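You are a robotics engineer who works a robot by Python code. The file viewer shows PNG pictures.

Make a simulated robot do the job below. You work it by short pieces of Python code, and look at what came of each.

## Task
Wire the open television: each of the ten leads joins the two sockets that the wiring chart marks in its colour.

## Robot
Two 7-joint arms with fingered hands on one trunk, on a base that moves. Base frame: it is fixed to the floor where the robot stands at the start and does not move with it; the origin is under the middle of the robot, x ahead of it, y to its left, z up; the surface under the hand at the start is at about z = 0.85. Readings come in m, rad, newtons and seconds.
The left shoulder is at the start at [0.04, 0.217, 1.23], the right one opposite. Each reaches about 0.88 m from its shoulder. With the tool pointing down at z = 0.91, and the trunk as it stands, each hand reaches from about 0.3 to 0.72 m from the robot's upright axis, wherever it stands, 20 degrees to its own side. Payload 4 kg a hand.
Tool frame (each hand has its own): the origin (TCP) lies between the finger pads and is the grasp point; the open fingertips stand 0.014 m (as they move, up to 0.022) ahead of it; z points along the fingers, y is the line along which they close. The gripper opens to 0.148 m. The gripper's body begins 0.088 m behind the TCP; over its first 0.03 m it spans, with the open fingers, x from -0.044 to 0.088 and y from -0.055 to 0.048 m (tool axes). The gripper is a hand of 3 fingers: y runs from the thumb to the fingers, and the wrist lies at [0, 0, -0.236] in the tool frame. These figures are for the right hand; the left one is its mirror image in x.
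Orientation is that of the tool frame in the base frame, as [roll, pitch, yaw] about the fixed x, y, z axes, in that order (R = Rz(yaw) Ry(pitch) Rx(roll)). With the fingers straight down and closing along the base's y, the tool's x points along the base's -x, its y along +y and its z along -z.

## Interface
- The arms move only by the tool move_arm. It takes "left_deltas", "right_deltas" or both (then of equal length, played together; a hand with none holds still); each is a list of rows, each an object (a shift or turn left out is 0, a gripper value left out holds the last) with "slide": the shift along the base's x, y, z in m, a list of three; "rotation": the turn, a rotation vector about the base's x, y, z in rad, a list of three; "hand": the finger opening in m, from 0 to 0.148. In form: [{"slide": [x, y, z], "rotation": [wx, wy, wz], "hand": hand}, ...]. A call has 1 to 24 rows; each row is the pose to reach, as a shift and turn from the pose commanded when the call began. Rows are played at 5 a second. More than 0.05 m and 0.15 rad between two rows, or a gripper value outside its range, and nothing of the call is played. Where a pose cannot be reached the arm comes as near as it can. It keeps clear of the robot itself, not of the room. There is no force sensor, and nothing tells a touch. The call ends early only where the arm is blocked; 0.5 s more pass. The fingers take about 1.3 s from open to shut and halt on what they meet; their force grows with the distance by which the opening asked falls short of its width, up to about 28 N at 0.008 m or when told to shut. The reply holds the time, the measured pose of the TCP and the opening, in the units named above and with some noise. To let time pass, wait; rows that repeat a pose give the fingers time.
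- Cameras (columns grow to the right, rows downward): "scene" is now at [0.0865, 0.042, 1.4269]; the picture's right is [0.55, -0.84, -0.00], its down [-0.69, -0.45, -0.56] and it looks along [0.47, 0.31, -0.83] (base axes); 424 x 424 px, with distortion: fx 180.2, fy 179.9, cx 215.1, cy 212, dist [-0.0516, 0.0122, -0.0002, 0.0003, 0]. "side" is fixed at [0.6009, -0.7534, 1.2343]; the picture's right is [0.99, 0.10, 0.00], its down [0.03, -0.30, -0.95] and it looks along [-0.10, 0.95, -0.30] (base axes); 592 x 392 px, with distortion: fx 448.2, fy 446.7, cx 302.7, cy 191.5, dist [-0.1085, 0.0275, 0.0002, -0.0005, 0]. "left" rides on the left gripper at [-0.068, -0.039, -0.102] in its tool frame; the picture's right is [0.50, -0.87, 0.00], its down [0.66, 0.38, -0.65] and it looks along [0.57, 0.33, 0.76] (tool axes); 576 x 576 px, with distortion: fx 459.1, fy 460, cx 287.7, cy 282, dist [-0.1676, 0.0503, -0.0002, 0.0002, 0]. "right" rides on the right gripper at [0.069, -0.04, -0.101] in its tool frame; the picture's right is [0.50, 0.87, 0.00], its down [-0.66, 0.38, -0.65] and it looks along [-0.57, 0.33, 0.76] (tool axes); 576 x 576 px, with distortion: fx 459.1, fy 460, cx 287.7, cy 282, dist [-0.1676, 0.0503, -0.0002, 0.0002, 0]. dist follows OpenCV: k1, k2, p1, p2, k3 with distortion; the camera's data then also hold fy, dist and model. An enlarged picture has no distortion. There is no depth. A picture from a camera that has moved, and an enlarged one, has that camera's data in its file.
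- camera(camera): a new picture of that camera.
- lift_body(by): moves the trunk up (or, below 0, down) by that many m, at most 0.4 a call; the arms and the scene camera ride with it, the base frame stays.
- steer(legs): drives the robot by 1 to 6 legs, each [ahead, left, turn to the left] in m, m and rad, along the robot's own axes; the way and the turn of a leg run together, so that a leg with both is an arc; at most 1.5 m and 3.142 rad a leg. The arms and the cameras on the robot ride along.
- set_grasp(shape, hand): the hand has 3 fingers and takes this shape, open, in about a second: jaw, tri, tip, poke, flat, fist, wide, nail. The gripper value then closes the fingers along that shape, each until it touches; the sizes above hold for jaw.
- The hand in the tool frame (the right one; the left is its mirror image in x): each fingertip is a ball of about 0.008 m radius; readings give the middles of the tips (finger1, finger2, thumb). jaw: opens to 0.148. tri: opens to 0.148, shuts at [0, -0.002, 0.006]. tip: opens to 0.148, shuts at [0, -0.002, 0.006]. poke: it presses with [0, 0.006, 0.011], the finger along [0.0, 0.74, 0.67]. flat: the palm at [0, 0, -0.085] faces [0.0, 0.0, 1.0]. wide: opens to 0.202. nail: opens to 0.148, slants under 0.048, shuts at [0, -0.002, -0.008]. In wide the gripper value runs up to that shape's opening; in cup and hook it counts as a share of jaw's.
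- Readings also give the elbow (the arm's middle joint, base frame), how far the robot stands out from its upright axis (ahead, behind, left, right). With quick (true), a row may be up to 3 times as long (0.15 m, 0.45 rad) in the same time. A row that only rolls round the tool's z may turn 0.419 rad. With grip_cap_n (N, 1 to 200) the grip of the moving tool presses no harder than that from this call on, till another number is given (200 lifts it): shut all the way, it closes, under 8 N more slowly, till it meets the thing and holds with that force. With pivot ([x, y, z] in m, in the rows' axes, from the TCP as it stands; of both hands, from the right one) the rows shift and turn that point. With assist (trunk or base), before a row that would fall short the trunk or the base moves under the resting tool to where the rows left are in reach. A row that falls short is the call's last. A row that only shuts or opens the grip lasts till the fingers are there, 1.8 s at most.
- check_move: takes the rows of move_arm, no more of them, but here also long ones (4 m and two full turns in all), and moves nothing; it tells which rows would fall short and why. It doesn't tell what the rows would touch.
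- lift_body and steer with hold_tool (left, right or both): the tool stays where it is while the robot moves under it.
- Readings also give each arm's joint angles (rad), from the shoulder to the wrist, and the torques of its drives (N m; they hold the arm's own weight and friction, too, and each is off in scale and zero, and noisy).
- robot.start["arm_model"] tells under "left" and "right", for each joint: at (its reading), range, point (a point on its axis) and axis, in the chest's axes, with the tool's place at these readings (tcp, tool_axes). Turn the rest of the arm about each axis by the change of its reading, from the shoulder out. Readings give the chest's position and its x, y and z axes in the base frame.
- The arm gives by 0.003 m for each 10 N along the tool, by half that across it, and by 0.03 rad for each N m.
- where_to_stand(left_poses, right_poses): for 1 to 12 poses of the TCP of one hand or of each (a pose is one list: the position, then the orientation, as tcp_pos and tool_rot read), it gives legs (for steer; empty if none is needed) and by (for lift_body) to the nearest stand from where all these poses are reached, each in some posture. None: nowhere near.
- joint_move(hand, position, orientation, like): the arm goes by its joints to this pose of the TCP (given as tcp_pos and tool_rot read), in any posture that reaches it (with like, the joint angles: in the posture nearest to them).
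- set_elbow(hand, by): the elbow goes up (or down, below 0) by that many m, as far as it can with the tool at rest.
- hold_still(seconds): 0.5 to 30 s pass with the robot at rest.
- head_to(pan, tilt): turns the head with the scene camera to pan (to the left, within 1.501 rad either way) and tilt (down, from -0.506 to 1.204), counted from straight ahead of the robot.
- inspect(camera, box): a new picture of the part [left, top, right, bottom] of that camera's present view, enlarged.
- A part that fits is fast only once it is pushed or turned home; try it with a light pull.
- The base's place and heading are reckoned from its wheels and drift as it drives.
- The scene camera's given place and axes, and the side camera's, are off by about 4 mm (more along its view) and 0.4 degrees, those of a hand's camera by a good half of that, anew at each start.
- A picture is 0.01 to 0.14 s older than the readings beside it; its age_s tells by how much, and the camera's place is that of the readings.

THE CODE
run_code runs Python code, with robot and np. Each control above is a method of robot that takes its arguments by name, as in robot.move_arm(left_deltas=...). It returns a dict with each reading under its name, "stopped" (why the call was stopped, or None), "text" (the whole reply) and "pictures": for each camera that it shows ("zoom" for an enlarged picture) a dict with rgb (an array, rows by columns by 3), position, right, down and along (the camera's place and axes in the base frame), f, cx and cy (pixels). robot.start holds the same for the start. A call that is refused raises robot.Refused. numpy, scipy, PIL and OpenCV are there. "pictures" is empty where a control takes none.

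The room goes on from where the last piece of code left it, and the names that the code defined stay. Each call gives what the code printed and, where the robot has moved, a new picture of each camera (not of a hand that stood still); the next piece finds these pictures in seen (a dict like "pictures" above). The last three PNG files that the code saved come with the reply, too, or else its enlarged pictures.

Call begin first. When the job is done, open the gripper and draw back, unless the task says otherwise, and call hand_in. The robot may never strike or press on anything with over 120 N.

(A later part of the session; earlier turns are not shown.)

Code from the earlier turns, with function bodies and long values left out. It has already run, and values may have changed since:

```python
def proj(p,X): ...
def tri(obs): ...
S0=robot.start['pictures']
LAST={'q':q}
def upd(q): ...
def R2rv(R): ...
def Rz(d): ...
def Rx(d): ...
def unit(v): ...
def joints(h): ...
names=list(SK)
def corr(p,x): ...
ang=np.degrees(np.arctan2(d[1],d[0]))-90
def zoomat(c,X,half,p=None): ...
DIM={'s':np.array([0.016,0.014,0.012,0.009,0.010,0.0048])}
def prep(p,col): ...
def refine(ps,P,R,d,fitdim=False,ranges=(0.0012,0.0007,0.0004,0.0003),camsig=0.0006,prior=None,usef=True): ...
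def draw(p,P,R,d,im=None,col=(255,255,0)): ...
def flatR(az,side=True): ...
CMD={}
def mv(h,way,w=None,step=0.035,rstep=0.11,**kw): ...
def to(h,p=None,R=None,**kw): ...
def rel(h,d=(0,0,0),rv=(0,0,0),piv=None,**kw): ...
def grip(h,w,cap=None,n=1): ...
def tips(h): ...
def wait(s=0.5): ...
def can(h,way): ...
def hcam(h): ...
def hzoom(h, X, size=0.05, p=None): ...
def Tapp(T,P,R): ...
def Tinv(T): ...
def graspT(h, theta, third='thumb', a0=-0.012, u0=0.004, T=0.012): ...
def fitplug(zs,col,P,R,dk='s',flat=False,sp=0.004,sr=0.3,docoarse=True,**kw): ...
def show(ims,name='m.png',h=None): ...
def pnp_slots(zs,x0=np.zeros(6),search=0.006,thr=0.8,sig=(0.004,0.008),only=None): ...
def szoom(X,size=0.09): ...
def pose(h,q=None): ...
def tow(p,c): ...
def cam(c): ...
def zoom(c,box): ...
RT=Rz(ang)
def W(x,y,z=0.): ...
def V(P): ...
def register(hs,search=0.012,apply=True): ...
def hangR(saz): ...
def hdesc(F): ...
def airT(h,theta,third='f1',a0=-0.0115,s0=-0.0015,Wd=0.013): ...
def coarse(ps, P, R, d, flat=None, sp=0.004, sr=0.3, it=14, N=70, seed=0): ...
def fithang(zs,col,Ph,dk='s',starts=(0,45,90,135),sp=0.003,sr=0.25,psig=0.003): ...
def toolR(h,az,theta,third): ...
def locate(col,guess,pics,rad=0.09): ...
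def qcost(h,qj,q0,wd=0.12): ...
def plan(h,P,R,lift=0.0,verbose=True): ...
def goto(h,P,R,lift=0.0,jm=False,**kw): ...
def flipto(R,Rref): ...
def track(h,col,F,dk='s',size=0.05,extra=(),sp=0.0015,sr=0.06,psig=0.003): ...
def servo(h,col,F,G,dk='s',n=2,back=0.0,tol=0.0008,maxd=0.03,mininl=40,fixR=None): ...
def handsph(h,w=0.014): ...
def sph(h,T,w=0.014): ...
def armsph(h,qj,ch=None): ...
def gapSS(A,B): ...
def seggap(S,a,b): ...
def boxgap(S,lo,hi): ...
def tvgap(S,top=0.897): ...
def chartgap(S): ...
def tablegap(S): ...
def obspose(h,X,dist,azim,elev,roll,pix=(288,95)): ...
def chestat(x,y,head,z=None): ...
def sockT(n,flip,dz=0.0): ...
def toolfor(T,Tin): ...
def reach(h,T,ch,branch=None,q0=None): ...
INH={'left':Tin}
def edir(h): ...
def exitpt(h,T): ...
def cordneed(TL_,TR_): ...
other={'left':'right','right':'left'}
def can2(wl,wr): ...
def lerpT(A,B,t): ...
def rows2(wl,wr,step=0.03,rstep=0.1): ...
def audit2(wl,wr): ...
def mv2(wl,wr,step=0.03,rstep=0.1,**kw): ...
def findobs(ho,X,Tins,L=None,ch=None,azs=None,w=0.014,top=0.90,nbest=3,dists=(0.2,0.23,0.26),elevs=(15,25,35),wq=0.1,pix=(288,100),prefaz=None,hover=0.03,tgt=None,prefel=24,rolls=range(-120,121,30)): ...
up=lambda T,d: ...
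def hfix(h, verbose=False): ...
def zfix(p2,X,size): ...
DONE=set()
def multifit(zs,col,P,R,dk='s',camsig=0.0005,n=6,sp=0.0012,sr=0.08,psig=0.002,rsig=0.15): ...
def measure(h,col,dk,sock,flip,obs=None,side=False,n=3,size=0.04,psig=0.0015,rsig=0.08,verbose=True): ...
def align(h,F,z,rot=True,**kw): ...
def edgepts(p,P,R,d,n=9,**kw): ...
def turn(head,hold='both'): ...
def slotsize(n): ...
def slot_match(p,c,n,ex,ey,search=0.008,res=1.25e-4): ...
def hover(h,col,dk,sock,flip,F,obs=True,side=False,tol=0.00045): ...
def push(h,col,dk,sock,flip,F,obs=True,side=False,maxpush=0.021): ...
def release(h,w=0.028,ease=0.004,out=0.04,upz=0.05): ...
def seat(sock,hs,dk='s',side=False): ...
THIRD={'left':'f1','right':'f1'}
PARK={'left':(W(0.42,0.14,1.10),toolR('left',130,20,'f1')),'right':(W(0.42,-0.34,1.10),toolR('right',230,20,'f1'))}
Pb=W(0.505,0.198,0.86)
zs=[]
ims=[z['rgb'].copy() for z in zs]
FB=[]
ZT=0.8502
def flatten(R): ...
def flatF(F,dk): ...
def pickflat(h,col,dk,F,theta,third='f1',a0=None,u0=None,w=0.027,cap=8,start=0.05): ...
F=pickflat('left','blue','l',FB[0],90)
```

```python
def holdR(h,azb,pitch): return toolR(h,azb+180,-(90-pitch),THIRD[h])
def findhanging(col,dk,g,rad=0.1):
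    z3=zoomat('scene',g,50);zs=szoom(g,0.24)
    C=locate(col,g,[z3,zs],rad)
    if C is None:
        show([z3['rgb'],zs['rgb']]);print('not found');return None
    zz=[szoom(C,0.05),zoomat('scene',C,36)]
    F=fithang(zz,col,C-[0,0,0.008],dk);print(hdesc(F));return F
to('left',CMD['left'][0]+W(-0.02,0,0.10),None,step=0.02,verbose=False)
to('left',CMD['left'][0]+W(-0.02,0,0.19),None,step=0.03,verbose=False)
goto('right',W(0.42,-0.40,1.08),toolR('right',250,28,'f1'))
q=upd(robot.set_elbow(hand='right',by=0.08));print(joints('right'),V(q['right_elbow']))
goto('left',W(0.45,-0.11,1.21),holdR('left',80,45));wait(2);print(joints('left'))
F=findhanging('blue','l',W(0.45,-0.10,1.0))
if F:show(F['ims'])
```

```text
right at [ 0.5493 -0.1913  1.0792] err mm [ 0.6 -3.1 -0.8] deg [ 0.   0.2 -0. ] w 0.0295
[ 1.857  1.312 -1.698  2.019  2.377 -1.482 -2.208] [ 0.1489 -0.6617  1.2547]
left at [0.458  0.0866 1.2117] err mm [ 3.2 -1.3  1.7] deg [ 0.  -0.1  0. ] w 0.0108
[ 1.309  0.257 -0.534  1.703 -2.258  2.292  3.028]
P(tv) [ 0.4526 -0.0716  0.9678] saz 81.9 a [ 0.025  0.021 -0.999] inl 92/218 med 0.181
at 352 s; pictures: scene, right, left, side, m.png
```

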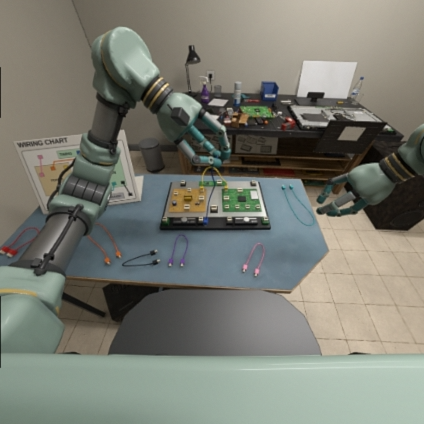

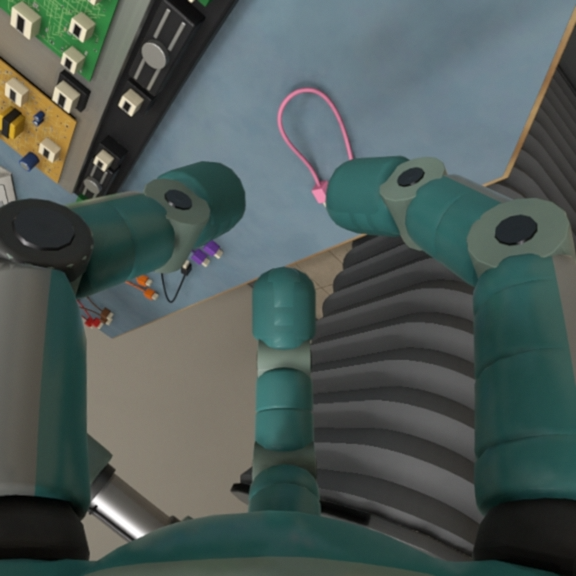

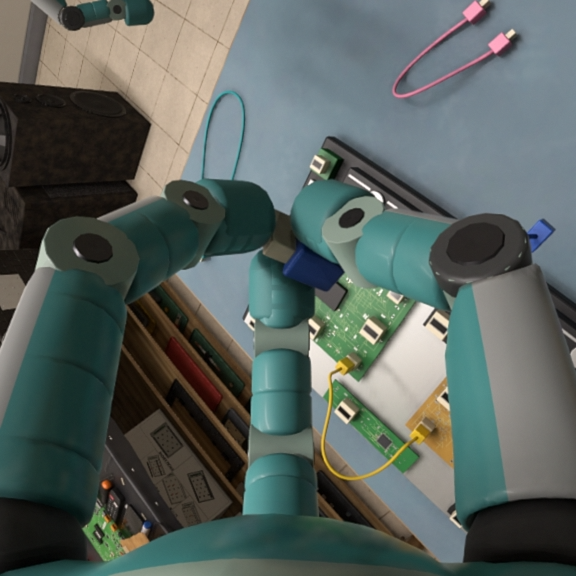

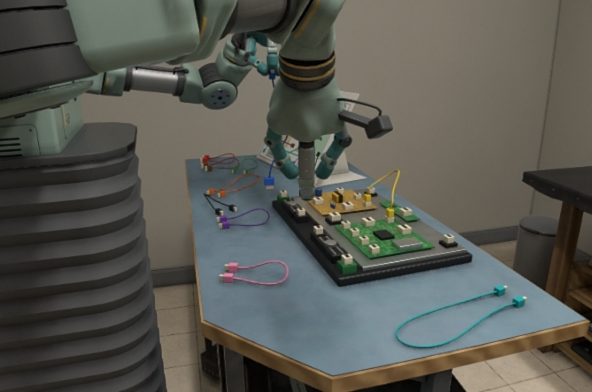

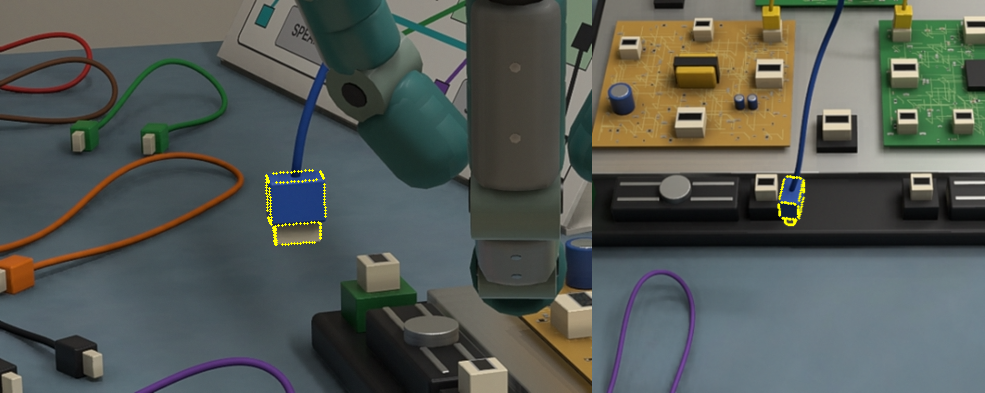

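```python
lib=r'''
def airG(h,dk,face,theta=28,third='f1'):
    # tool pose in the plug frame; face 's': third finger on the wide face, 'u': on the narrow face
    d=DIM[dk]
    if face=='s': return airT(h,theta,third,a0=-0.0118,s0=-0.0015 if dk=='s' else -0.003,Wd=d[1])
    P,R=airT(h,theta,third,a0=-0.0118,s0=-0.001 if dk=='s' else 0.003,Wd=d[2]);M=Rx(-90);return M@P,M@R
def faceaz(R,face):
    v=RT.T@R[:,2 if face=='s' else 1];return np.degrees(np.arctan2(v[1],v[0]))
def airtake(h,col,dk,F,face='s',azc=None,theta=28,cap=16,w=None,close=True):
    azc=(110 if h=='left' else 250) if azc is None else azc;THIRD[h]='f1'
    G=airG(h,dk,face,theta);R=F['R']
    if abs((faceaz(R,face)-azc+180)%360-180)>90:R=R@np.diag([1,-1,-1.])
    F=dict(P=F['P'],R=R);az=faceaz(R,face);print('take az %.0f'%(az%360))
    w=w or (0.044 if(dk=='l' and face=='s') else 0.036)
    if abs(LAST['q'][h+'_width']-w)>0.003:grip(h,w);wait(1)
    Pg,Rg=Tapp((F['P'],R),*G);o=Rz(ang+az)@np.array([1.,0,0]);zt=Rg[:,2]
    way=[(Pg-0.025*zt+0.025*o,Rg),(Pg-0.018*zt+0.002*o,Rg)]
    gap=gapSS(sph(h,(Pg,Rg),w),sph(other[h],CMD[other[h]]));print('hand gap %.3f'%gap)
    if gap<0.005:return None
    if not goto(h,Pg-0.03*zt+0.075*o,Rg,verbose=False):return None
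    ok,t=can(h,way+[(Pg,Rg)])
    if not ok:print(t);return None
    mv(h,way,step=0.02,verbose=False);wait(0.5)
    z=hzoom(h,F['P']+[0,0,0.005],0.055);P0=F['P'];c=[]
    for da in((0,90) if dk=='s' else (0,)):
        R0=R@Rx(da);pr=lambda P,R_:np.r_[(P-P0)/0.004*2,R_[:2,0]/0.15]
        for sd in(0,1):c.append(fitplug([z],col,P0,R0,dk,sp=0.0025,sr=0.12 if sd else 0.06,prior=pr,camsig=1e-5))
    F=max(c,key=lambda f:f['inl']);F['R']=flipto(F['R'],R);print([f['inl'] for f in c],hdesc(F))
    if F['inl']<40 or np.linalg.norm(R2rv(F['R']@R.T))>0.5:F['ok']=False;return F
    F=servo(h,col,F,G,dk,n=3);F['G']=G
    F['ok']=F['ok'] and np.linalg.norm(F['d_'])<0.0017
    if F['ok'] and close:shut(h,F,cap)
    return F
def shut(h,F,cap=16):
    grip(h,0.0,cap=5);wait(1.0);t1=tips(h).ravel();grip(h,0.0,cap=cap);wait(2.0);print(t1,'\n',tips(h).ravel(),LAST['q'][h+'_width'])
    INH[h]=Tinv(F['G']);F['ims'].append(hzoom(h,Tapp(pose(h),*INH[h])[0]+[0,0,0.005],0.045)['rgb'])
'''
open('lib7.py','w').write(lib);exec(lib)
rel('left',[0,0,0.03],step=0.015);wait(1)
F['P']=F['P']+[0,0,0.03]
F2=airtake('right','blue','l',F,'s')
if F2:show(F2['ims'],h=450)
```

```text
left at [0.4556 0.089  1.239 ] err mm [ 0.1  1.3 -1.3] deg [ 0. -0.  0.] w 0.0104
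take az 262
hand gap 0.015
[73, 73] P(tv) [ 0.4493 -0.0725  0.9963] saz -98.7 a [-0.01  0.02 -1.  ] inl 73/83 med 0.056
P(tv) [ 0.4493 -0.0725  0.9963] saz -98.0 a [-0.009  0.02  -1.   ] inl 72/81 med 0.062 d [ -1.4  13.2 -16.7] rv [-1.   1.6  0.2]
P(tv) [ 0.4493 -0.0712  0.9951] saz -98.0 a [-0.01   0.017 -1.   ] inl 73/85 med 0.059 d [-0.2 -1.8 -0.2] rv [-0.3  0.   0. ]
P(tv) [ 0.4496 -0.0717  0.9954] saz -97.3 a [-0.011  0.018 -1.   ] inl 75/87 med 0.080 d [0.5 0.8 0.1] rv [0.1 0.1 0.8]
P(tv) [ 0.4495 -0.0719  0.9955] saz -97.2 a [-0.009  0.014 -1.   ] inl 76/83 med 0.079 d [0.1 1.  0.3] rv [ 0.1 -0.1 -0.1]
[ 0.002   0.0005  0.0051 -0.0168  0.0101  0.0063  0.     -0.0194  0.0058] 
 [-0.0199 -0.0116 -0.0102  0.0139  0.0036 -0.0023  0.0001  0.0031  0.0045] 0.0
at 371 s; pictures: scene, right, left, side, m.png
```

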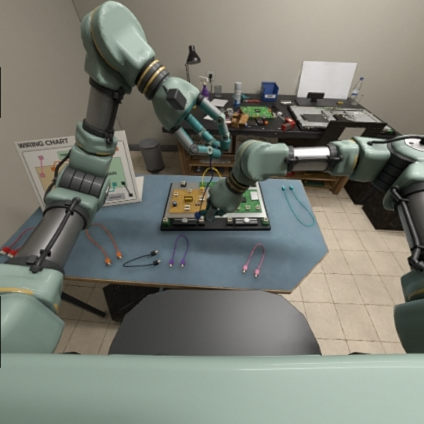

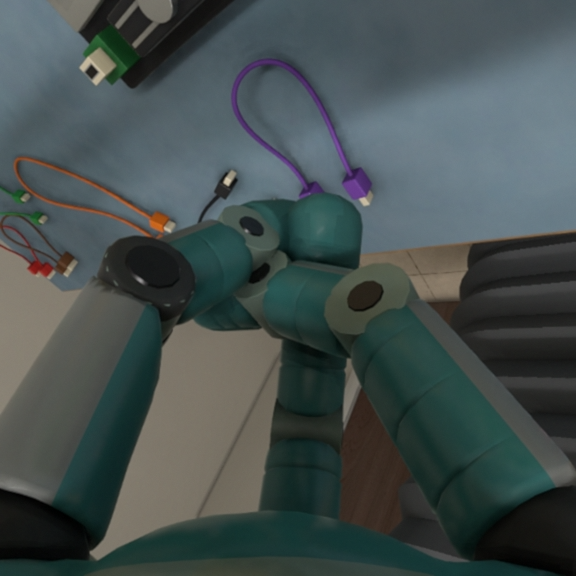

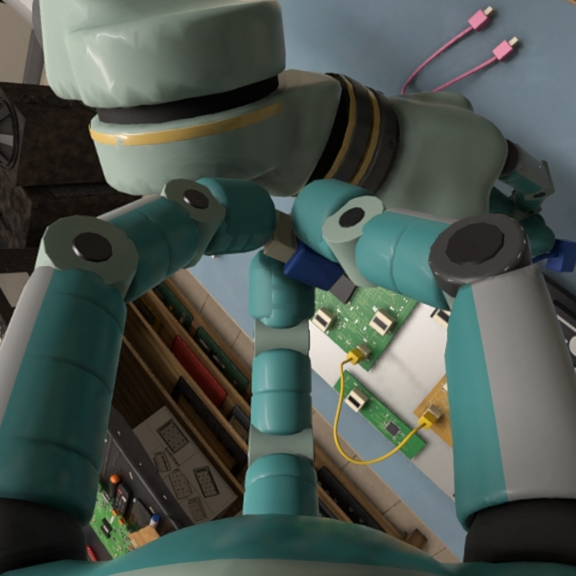

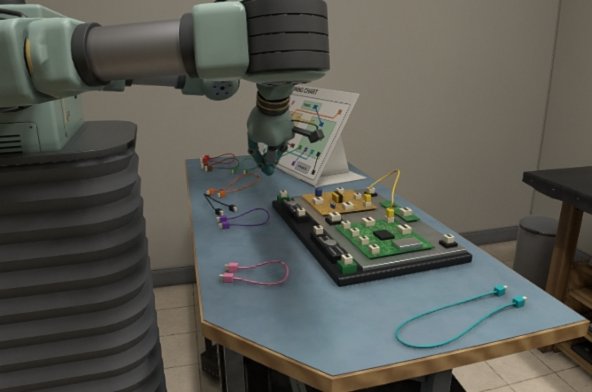

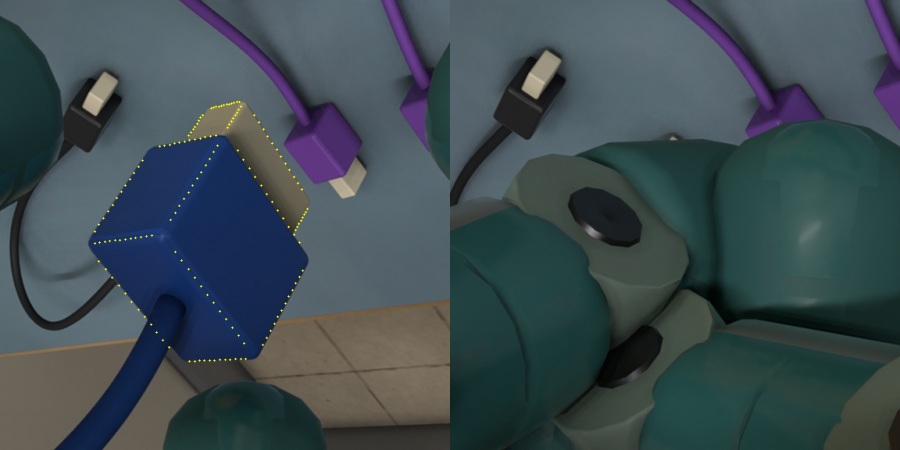

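```python
rel('right',W(0,-0.06,0.005),step=0.015,verbose=False)
grip('right',0.05,cap=6);wait(2.0);print(tips('right').ravel())
def airG(h,dk,face,theta=25,third='f1',a0=-0.0118):
    d=DIM[dk];hw,ht=(d[1]/2,d[2]/2) if face=='s' else (d[2]/2,d[1]/2)
    # side fingers on the rear corners: tip centre 5 mm outside the corner along its radial line
    s0=-(ht+0.0022)
    P,R=airT(h,theta,third,a0=a0,s0=s0,Wd=2*(hw+0.0045-0.0062))
    if face=='s':return P,R
    M=Rx(-90);return M@P,M@R
for dk,fc in(('l','s'),('s','s'),('s','u'),('l','u')):
    G_=airG('right',dk,fc);print(dk,fc,(G_[0]+G_[1][:,2]*0.006)*1000)
zh=hzoom('left',F['P'],0.06);zs=szoom(F['P'],0.06);z3=zoomat('scene',F['P'],36)
show([zh['rgb'],zs['rgb'],z3['rgb']])
```

```text
[ 0.0285  0.0162  0.005  -0.0284  0.0153  0.0058 -0.0007 -0.033   0.0054]
l s [-8.3229  0.     -0.6434]
s s [-9.1159  0.     -2.444 ]
s u [-9.2379 -3.2056 -0.    ]
l u [-9.2623 -6.508  -0.    ]
at 379 s; pictures: scene, right, side, m.png
```

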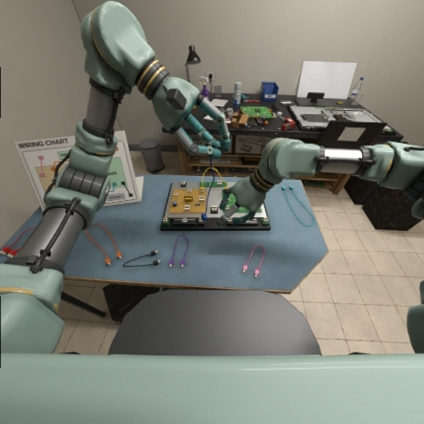

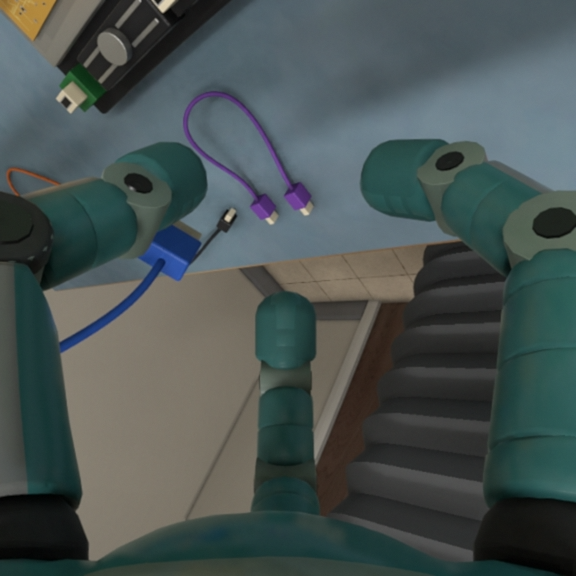

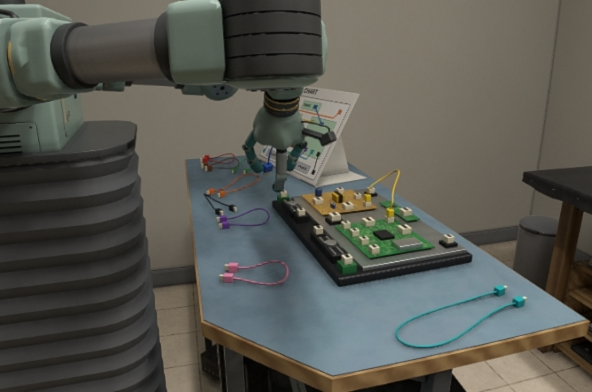

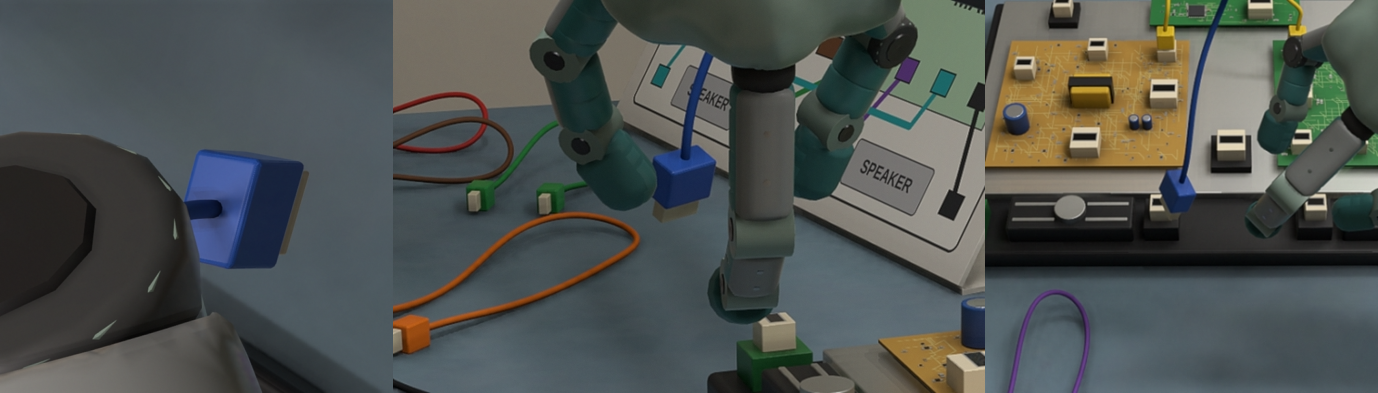

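```python
wait(2)
C=F['P']+[0,0,0.008]
F=fithang([szoom(C,0.05),zoomat('scene',C,36),hzoom('left',C,0.05)],'blue',F['P'],'l');print(hdesc(F));ims=F['ims'][:1]
F2=airtake('right','blue','l',F,'s',azc=260,close=False)
if F2 and F2['ok']:
    grip('right',0.0,cap=5);wait(1.0);print(tips('right').ravel())
    INH['right']=Tinv(F2['G']);F2['ims'].append(hzoom('right',F2['P']+[0,0,0.005],0.045)['rgb'])
show(ims+(F2['ims'] if F2 else []),h=450)
```

```text
P(tv) [ 0.4508 -0.0683  0.9969] saz 114.4 a [ 0.071  0.118 -0.99 ] inl 71/216 med 0.299
take az 294
hand gap 0.026
[45, 72] P(tv) [ 0.4424 -0.0662  0.9977] saz -60.0 a [-0.139  0.334 -0.932] inl 72/80 med 0.064
P(tv) [ 0.4424 -0.0662  0.9977] saz -59.8 a [-0.138  0.333 -0.933] inl 70/83 med 0.061 d [ -8.5  14.6 -16.5] rv [ 7.2 15.2  6.7]
P(tv) [ 0.4452 -0.0691  0.9953] saz -65.5 a [-0.122  0.348 -0.93 ] inl 79/95 med 0.073 d [ 3.6 -1.5  0.4] rv [-0.5  1.  -5.4]
P(tv) [ 0.447  -0.0683  0.9965] saz -65.0 a [-0.117  0.344 -0.932] inl 86/100 med 0.062 d [ 0.4 -2.1  0.4] rv [ 0.  -0.5 -0. ]
P(tv) [ 0.4465 -0.0686  0.9962] saz -64.8 a [-0.117  0.341 -0.933] inl 84/98 med 0.064 d [ 0.4 -0.3 -0.8] rv [ 0.1 -0.1  0.2]
[ 0.0087  0.0043  0.005  -0.0082  0.0053  0.0046 -0.0002 -0.0067  0.0048]
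at 393 s; pictures: scene, right, side, m.png
```

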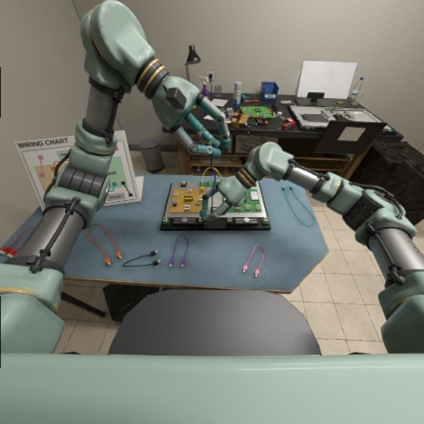

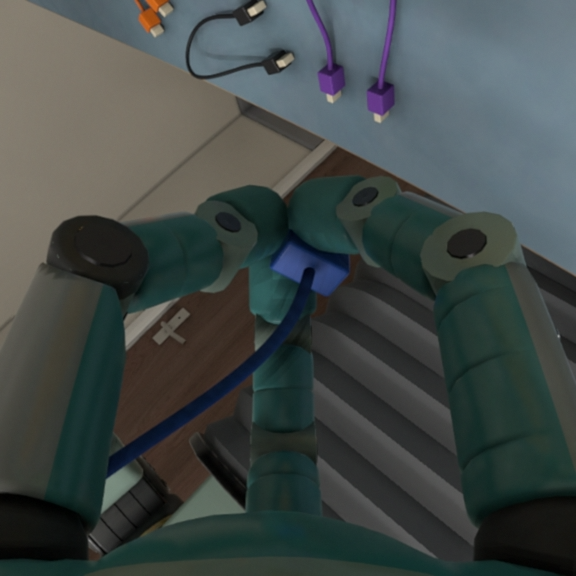

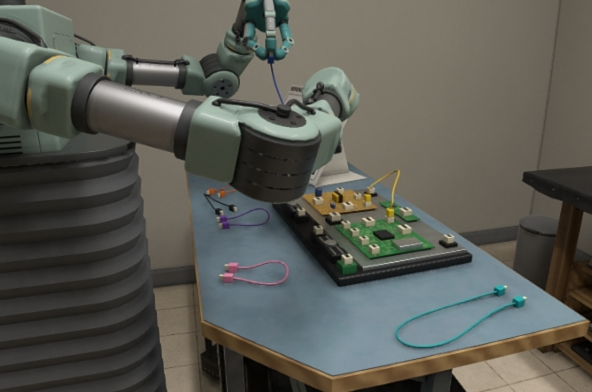

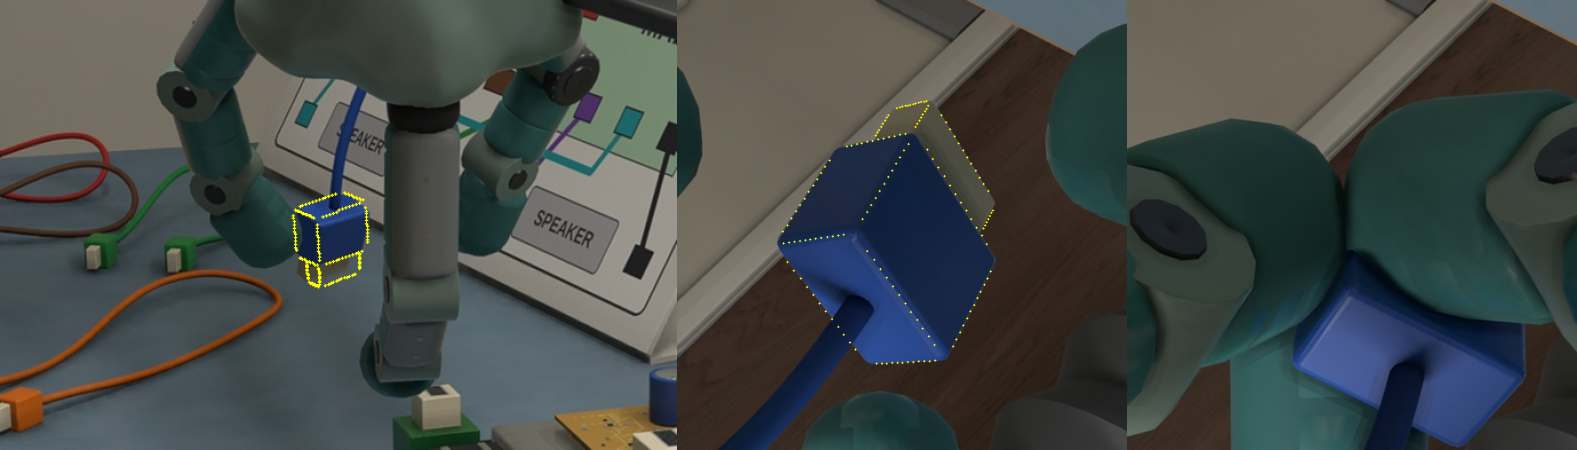

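```python
grip('right',0.044,cap=5);wait(1.0)
P,R=CMD['right'];e=R@edir('right');e[2]=0;e=unit(e)
to('right',P+e*0.09+[0,0,0.01],None,step=0.015,verbose=False);wait(2)
zc=[zoom('scene',[160,170,280,240])]
XC,n,e_=pnp_slots(zc,search=0.01,thr=0.7,only=[k for k in names if k not in DONE]);print(XC,n,e_)
def czoom(X,half=36):
    p=corr(tow(dict(S0['scene'],**{k:SCN[k] for k in('position','right','down','along')}),'x') if False else cam('scene'),XC);uv=np.clip(proj(p,X),half,424-half)
    return corr(zoom('scene',[uv[0]-half,uv[1]-half,uv[0]+half,uv[1]+half]),XC)
def fithang(zs,col,Ph,dk='s',starts=(0,45,90,135),sp=0.003,sr=0.22,psig=0.004):
    c=[];pr=lambda P,R:np.r_[R[:2,0]/0.3,(P-Ph)/psig]
    ps=[prep(z,col) for z in zs]
    for k,a0 in enumerate(starts):
        P,R,s=coarse(ps,np.array(Ph),hangR(a0),DIM[dk],None,sp,sr,it=16,N=80,seed=k)
        F=refine(ps,P,R,DIM[dk],prior=pr,camsig=1e-5 if len(zs)==1 else 0.002,ranges=(0.0018,0.001,0.0006,0.0004));F['reg']=s;c.append(F)
    m=max(f['reg'] for f in c);F=max(c,key=lambda f:f['inl']+200*(f['reg']/m))
    F['ims']=[draw(p,F['P']+F['off'][k],F['R'],F['d']) for k,p in enumerate(ps)];return F
def findhanging(col,dk,g,rad=0.1,extra=None):
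    z3=czoom(g,50);zs=szoom(g,0.24)
    C=locate(col,g,[z3,zs],rad)
    if C is None:
        show([z3['rgb'],zs['rgb']]);print('not found');return None
    zz=[szoom(C,0.05),czoom(C)]+[hzoom(h,C,0.05) for h in extra or[]]
    F=fithang(zz,col,C-[0,0,0.008],dk);print(hdesc(F));return F
def airG(h,dk,face,theta=25,third='f1',a0=-0.0115):
    d=DIM[dk]
    if face=='s': return airT(h,theta,third,a0=a0,s0=-0.001,Wd=d[1])
    P,R=airT(h,theta,third,a0=a0,s0=-0.0005 if dk=='s' else 0.0005,Wd=d[2]);M=Rx(-90);return M@P,M@R
F=findhanging('blue','l',W(0.45,-0.07,1.0),extra=['left'])
if F:show(F['ims'])
```

```text
[ 0.0023  0.0009 -0.0032  0.0001  0.0001 -0.0003] ['blackB', 'purpleB', 'blackA', 'greenA', 'brownB', 'blueB', 'blueA', 'tealB', 'greenB', 'brownA', 'redA', 'orangeA', 'pinkA', 'pinkB'] 0.01768190312336505
not found
at 399 s; pictures: scene, right, side, m.png
```

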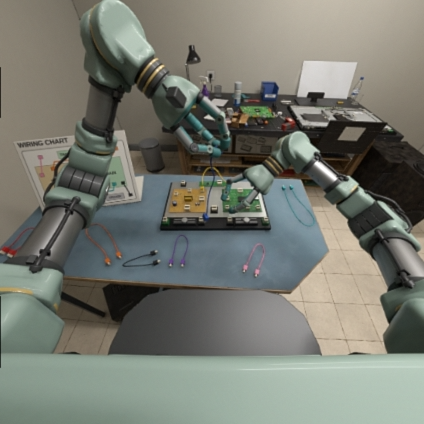

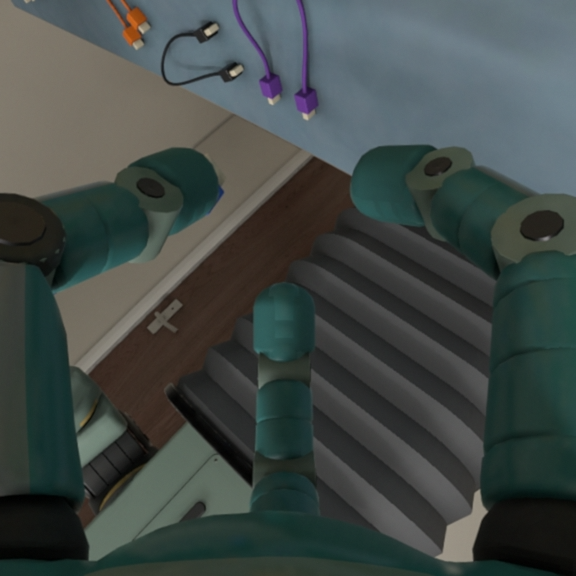

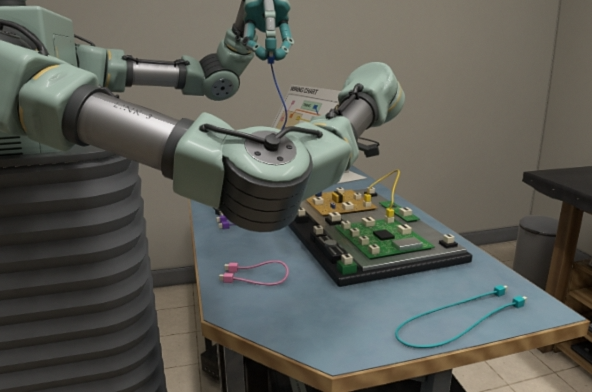

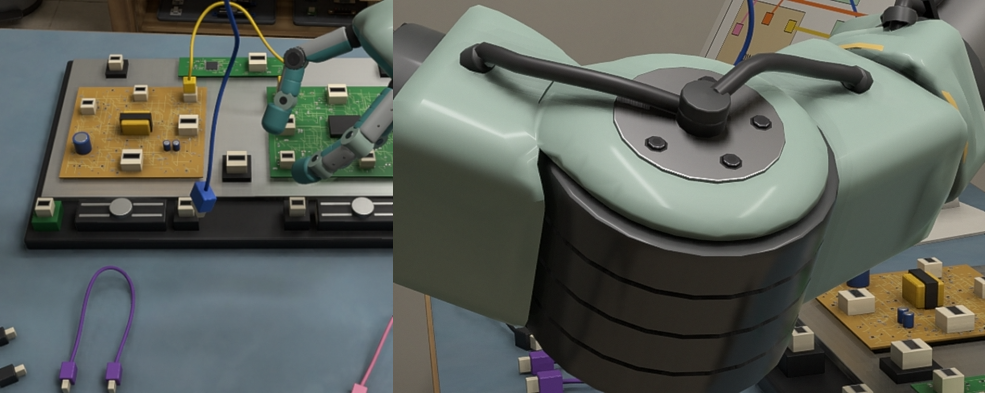

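```python
def lookat(h,g,az=None,theta=48,back=0.09):
    az=(110 if h=='left' else 250) if az is None else az;R=toolR(h,az,theta,'f1')
    return goto(h,g-R[:,2]*back,R,verbose=False)
def findhanging(h,col,dk,g,rad=0.08,move=True,az=None):
    if move:lookat(h,g,az);wait(0.5)
    p=hcam(h);z3=czoom(g,50);zh=hzoom(h,g,0.11,p)
    C=locate(col,g,[z3,zh],rad)
    if C is None:
        zs=szoom(g,0.24);C=locate(col,g,[zs,zh],rad)
    if C is None:
        show([z3['rgb'],zh['rgb']]);print('not found');return None
    zz=[hzoom(h,C,0.045,p),czoom(C)]
    F=fithang(zz,col,C-[0,0,0.008],dk);F['P']=F['P']+F['off'][0];print(hdesc(F));return F
F=findhanging('right','blue','l',W(0.447,-0.068,1.0))
if F:show(F['ims'])
```

```text
P(tv) [ 0.4487 -0.071   0.996 ] saz 114.5 a [-0.091  0.338 -0.937] inl 136/208 med 0.119
at 403 s; pictures: scene, right, side, m.png
```

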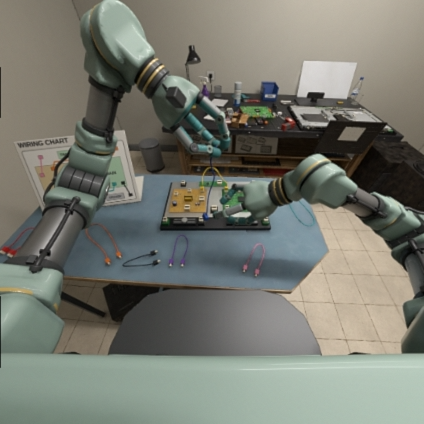

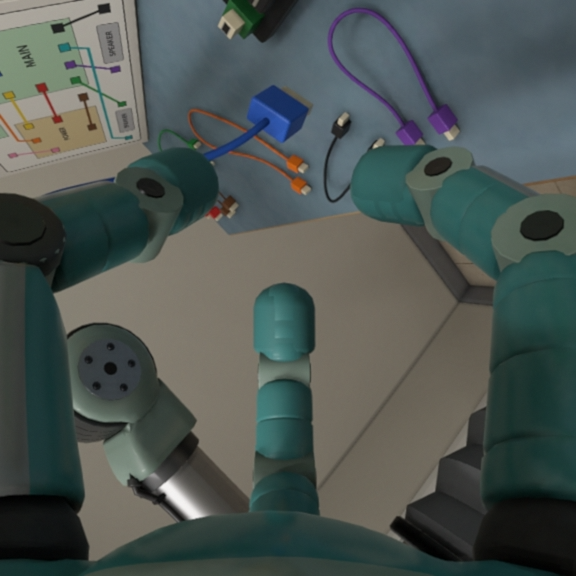

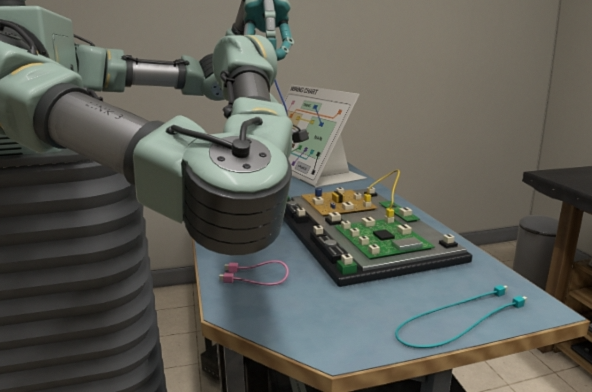

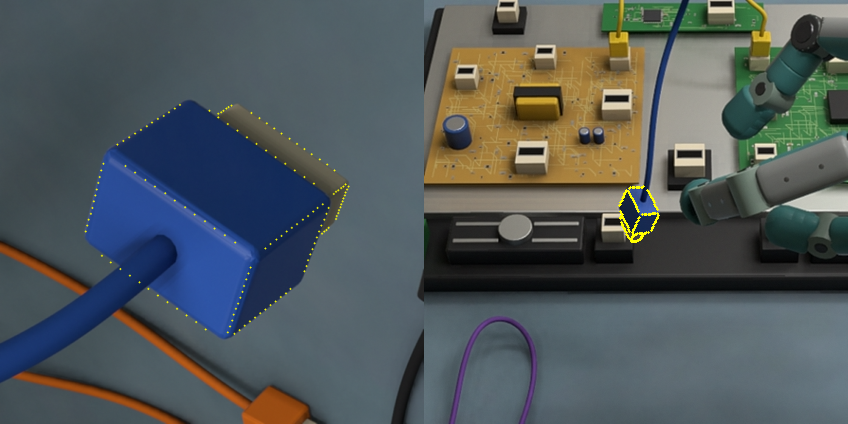

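```python
def re(h):
    t=tips(h);e=edir(h);l=np.cross([0,0,1.],e);return ' '.join('(%.1f %.1f %.1f)'%(x@e*1000,x@l*1000,x[2]*1000) for x in t)
F2=airtake('right','blue','l',F,'u',azc=230,theta=25,close=False)
if F2 and F2['ok']:
    for cap in(4,7,10):
        grip('right',0.0,cap=cap);wait(1.5);print(cap,re('right'),LAST['q']['right_width'])
        F2['ims'].append(hzoom('right',F2['P']+[0,0,0.005],0.045)['rgb'])
    INH['right']=Tinv(F2['G'])
if F2:show(F2['ims'],h=400)
```

```text
take az 203
hand gap 0.049
[96, 96] P(tv) [ 0.451  -0.0682  0.9956] saz 114.6 a [-0.086  0.337 -0.938] inl 96/100 med 0.051
P(tv) [ 0.451  -0.0682  0.9956] saz 114.6 a [-0.086  0.337 -0.938] inl 93/99 med 0.047 d [  9.1  12.4 -15.2] rv [ 0.1 -0.4  0.1]
P(tv) [ 0.4515 -0.0693  0.9948] saz 114.4 a [-0.085  0.337 -0.938] inl 91/99 med 0.065 d [ 0.5 -0.7 -0.8] rv [ 0.1  0.1 -0.1]
P(tv) [ 0.4517 -0.07    0.9958] saz 114.4 a [-0.087  0.338 -0.937] inl 93/98 med 0.070 d [ 0.1  0.5 -0.5] rv [ 0.   0.2 -0. ]
4 (10.2 -0.2 4.8) (-5.4 12.6 5.7) (-6.9 -12.0 5.8) 0.0103
7 (10.2 -0.2 4.8) (-5.3 12.5 6.4) (-7.0 -11.4 5.8) 0.012
10 (8.9 -0.0 4.8) (-4.8 12.6 5.0) (-6.8 -11.1 4.9) 0.0111
at 418 s; pictures: scene, right, side, m.png
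```

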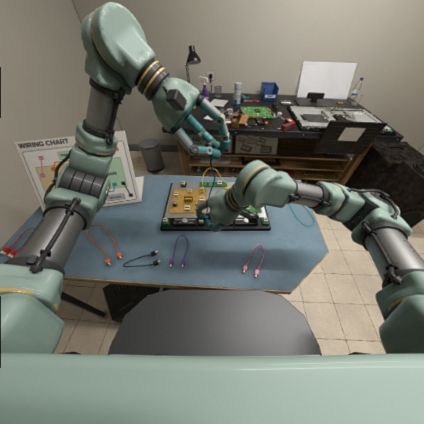

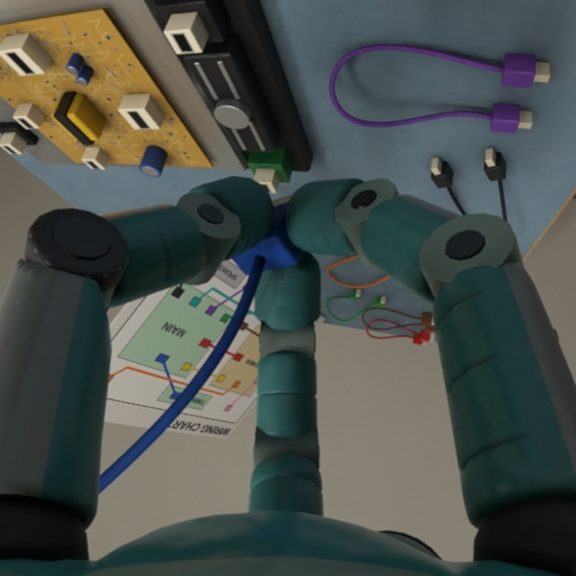

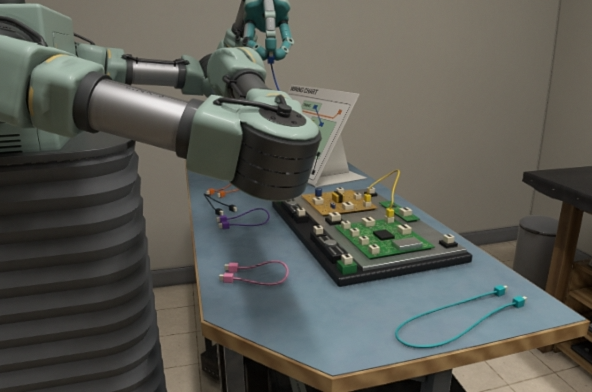

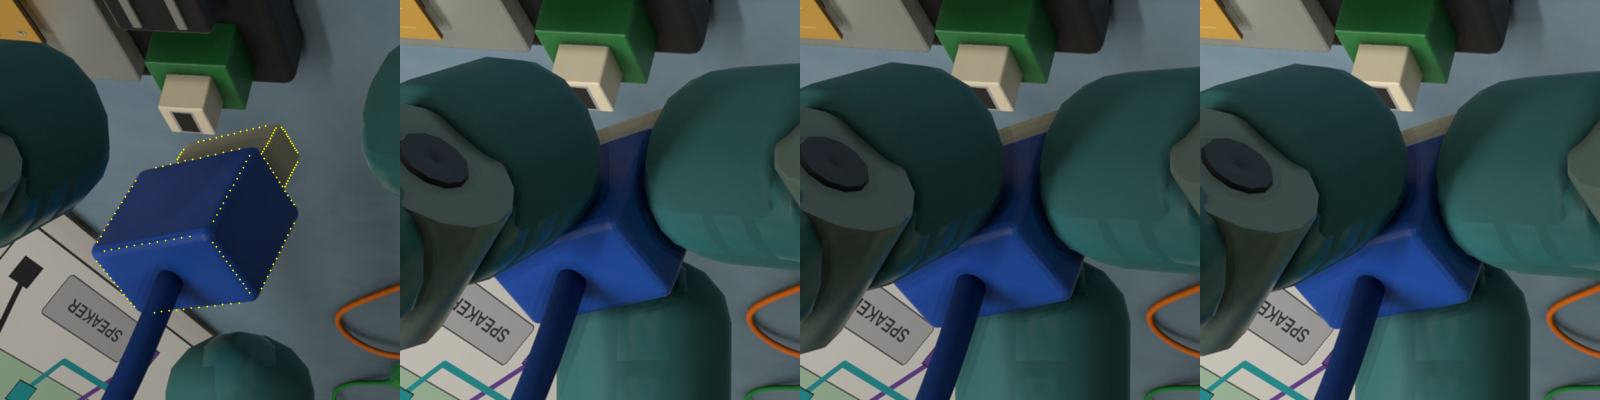

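```python
SG={'left':1,'right':-1}
def two(h,wh,wo): return (wh,wo) if h=='left' else (wo,wh)
def letgo(h,zt=1.19,dy=0.13,dz=-0.08):
    o=other[h];Ph,Rh=CMD[h];Pt,Rt=CMD[o];s=SG[h];rise=zt-Pt[2]
    tgt=np.r_[(Pt+W(0,s*dy))[:2],zt+dz]
    wh=[(np.r_[(Ph+(tgt-Ph)*0.75)[:2],Ph[2]-0.01],Rh),(tgt,Rh)];wt=[(Pt+[0,0,rise*0.4],Rt),(Pt+[0,0,rise],Rt)]
    a=audit2(*two(h,wh,wt));ok,t=can2(*two(h,wh,wt));print({k:round(float(v),3) for k,v in a.items()},ok)
    if not ok or a['hh']<0.004:print(t);return False
    mv2(*two(h,wh,wt),verbose=False);grip(h,0.07);wait(1.0)
    rel(h,W(0,s*0.08,0.0),step=0.02,verbose=False);return True
if letgo('left'):
    grip('left',0.036)
    goto('left',W(0.42,0.17,1.08),toolR('left',110,48,'f1'))
    print(re('right'))
```

```text
{'hh': 0.053, 'cord': 0.376, 'tv': 0.121, 'chart': 0.31} True
left at [0.3104 0.3277 1.0787] err mm [-0.3 -2.1 -1.3] deg [-0.  -0.1  0.2] w 0.0354
(8.0 0.1 4.6) (-4.8 12.6 5.0) (-6.8 -11.1 4.9)
at 435 s; pictures: scene, right, left, side
```

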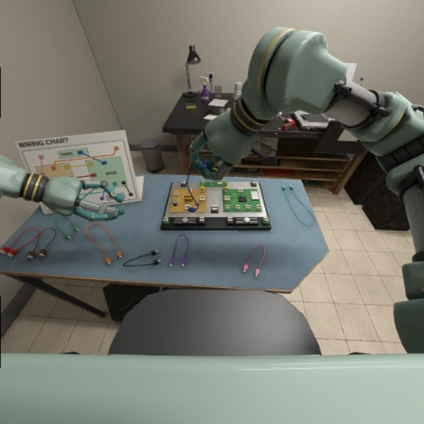

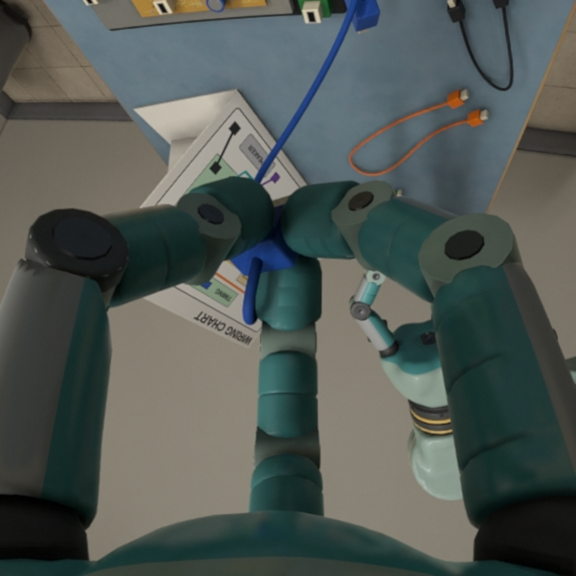

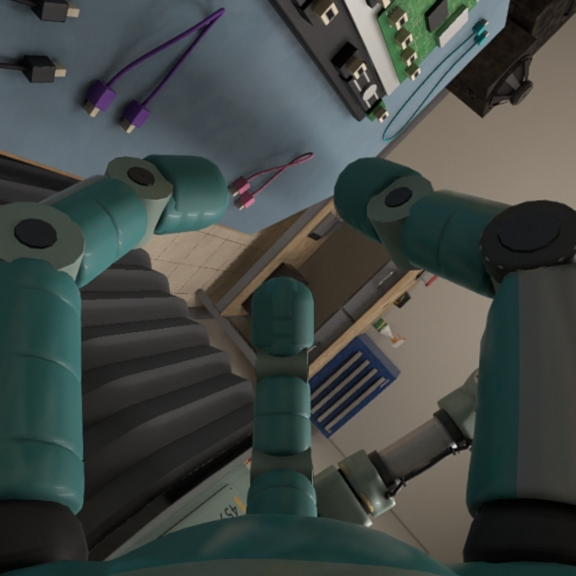

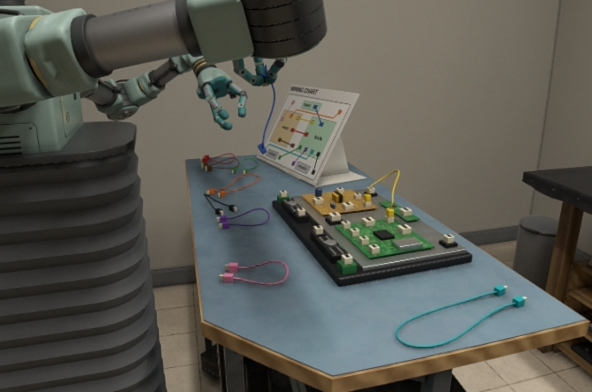

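```python
z3=czoom(W(0.46,-0.02,1.05),50);zs=szoom(W(0.46,-0.02,1.05),0.24)
C=locate('blue',W(0.46,-0.02,1.05),[z3,zs]);print(V(C))
F=findhanging('left','blue','l',C)
if F:
    show(F['ims']);print('u az',faceaz(F['R'],'u'),'holder e',V(CMD['right'][1]@edir('right')),V(CMD['right'][0]))
```

```text
[ 0.4482 -0.0333  1.0374]
P(tv) [ 0.4495 -0.0212  1.0372] saz -19.5 a [ 0.386  0.401 -0.831] inl 42/126 med 0.300
u az 79.44953425899197 holder e [-0.867  -0.215  -0.4494] [ 0.4437 -0.0773  1.1901]
at 437 s; pictures: scene, left, side, m.png
```

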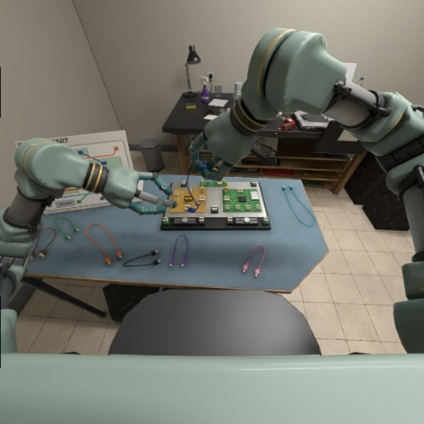

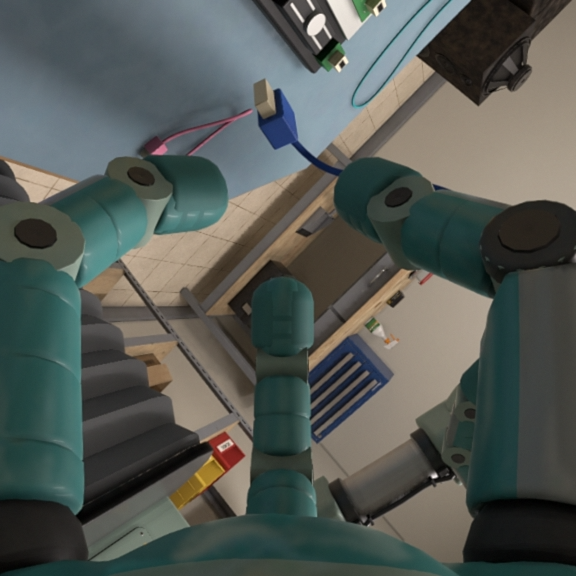

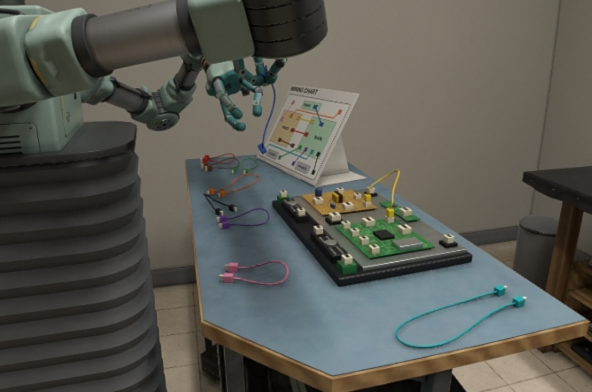

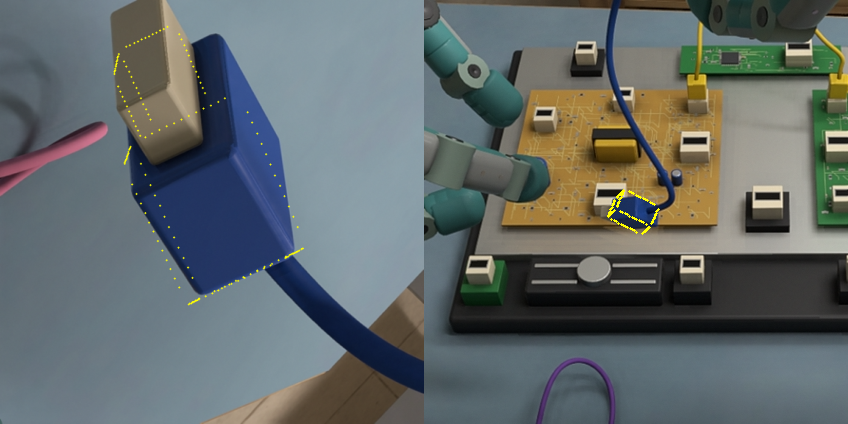

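```python
to('left',W(0.42,0.17,1.10),None,verbose=False)
goto('right',W(0.45,-0.12,1.22),holdR('right',275,5),rstep=0.09);wait(2);print(joints('right'),re('right'))
g=W(0.45,-0.13,1.0)
z3=czoom(g,50);zs=szoom(g+[0,0,0.06],0.3)
C=locate('blue',g,[z3,zs]);print(C is not None and V(C));show([z3['rgb'],zs['rgb']])
```

```text
right at [0.4575 0.0793 1.2212] err mm [-1.5  0.5  1.2] deg [-0.2  0.   0.4] w 0.0115
[ 1.173  0.749 -0.918  1.869  2.646 -0.984  0.431] (7.0 0.8 2.8) (-4.8 12.6 5.0) (-6.8 -11.1 4.9)
False
at 448 s; pictures: scene, right, left, side, m.png
```

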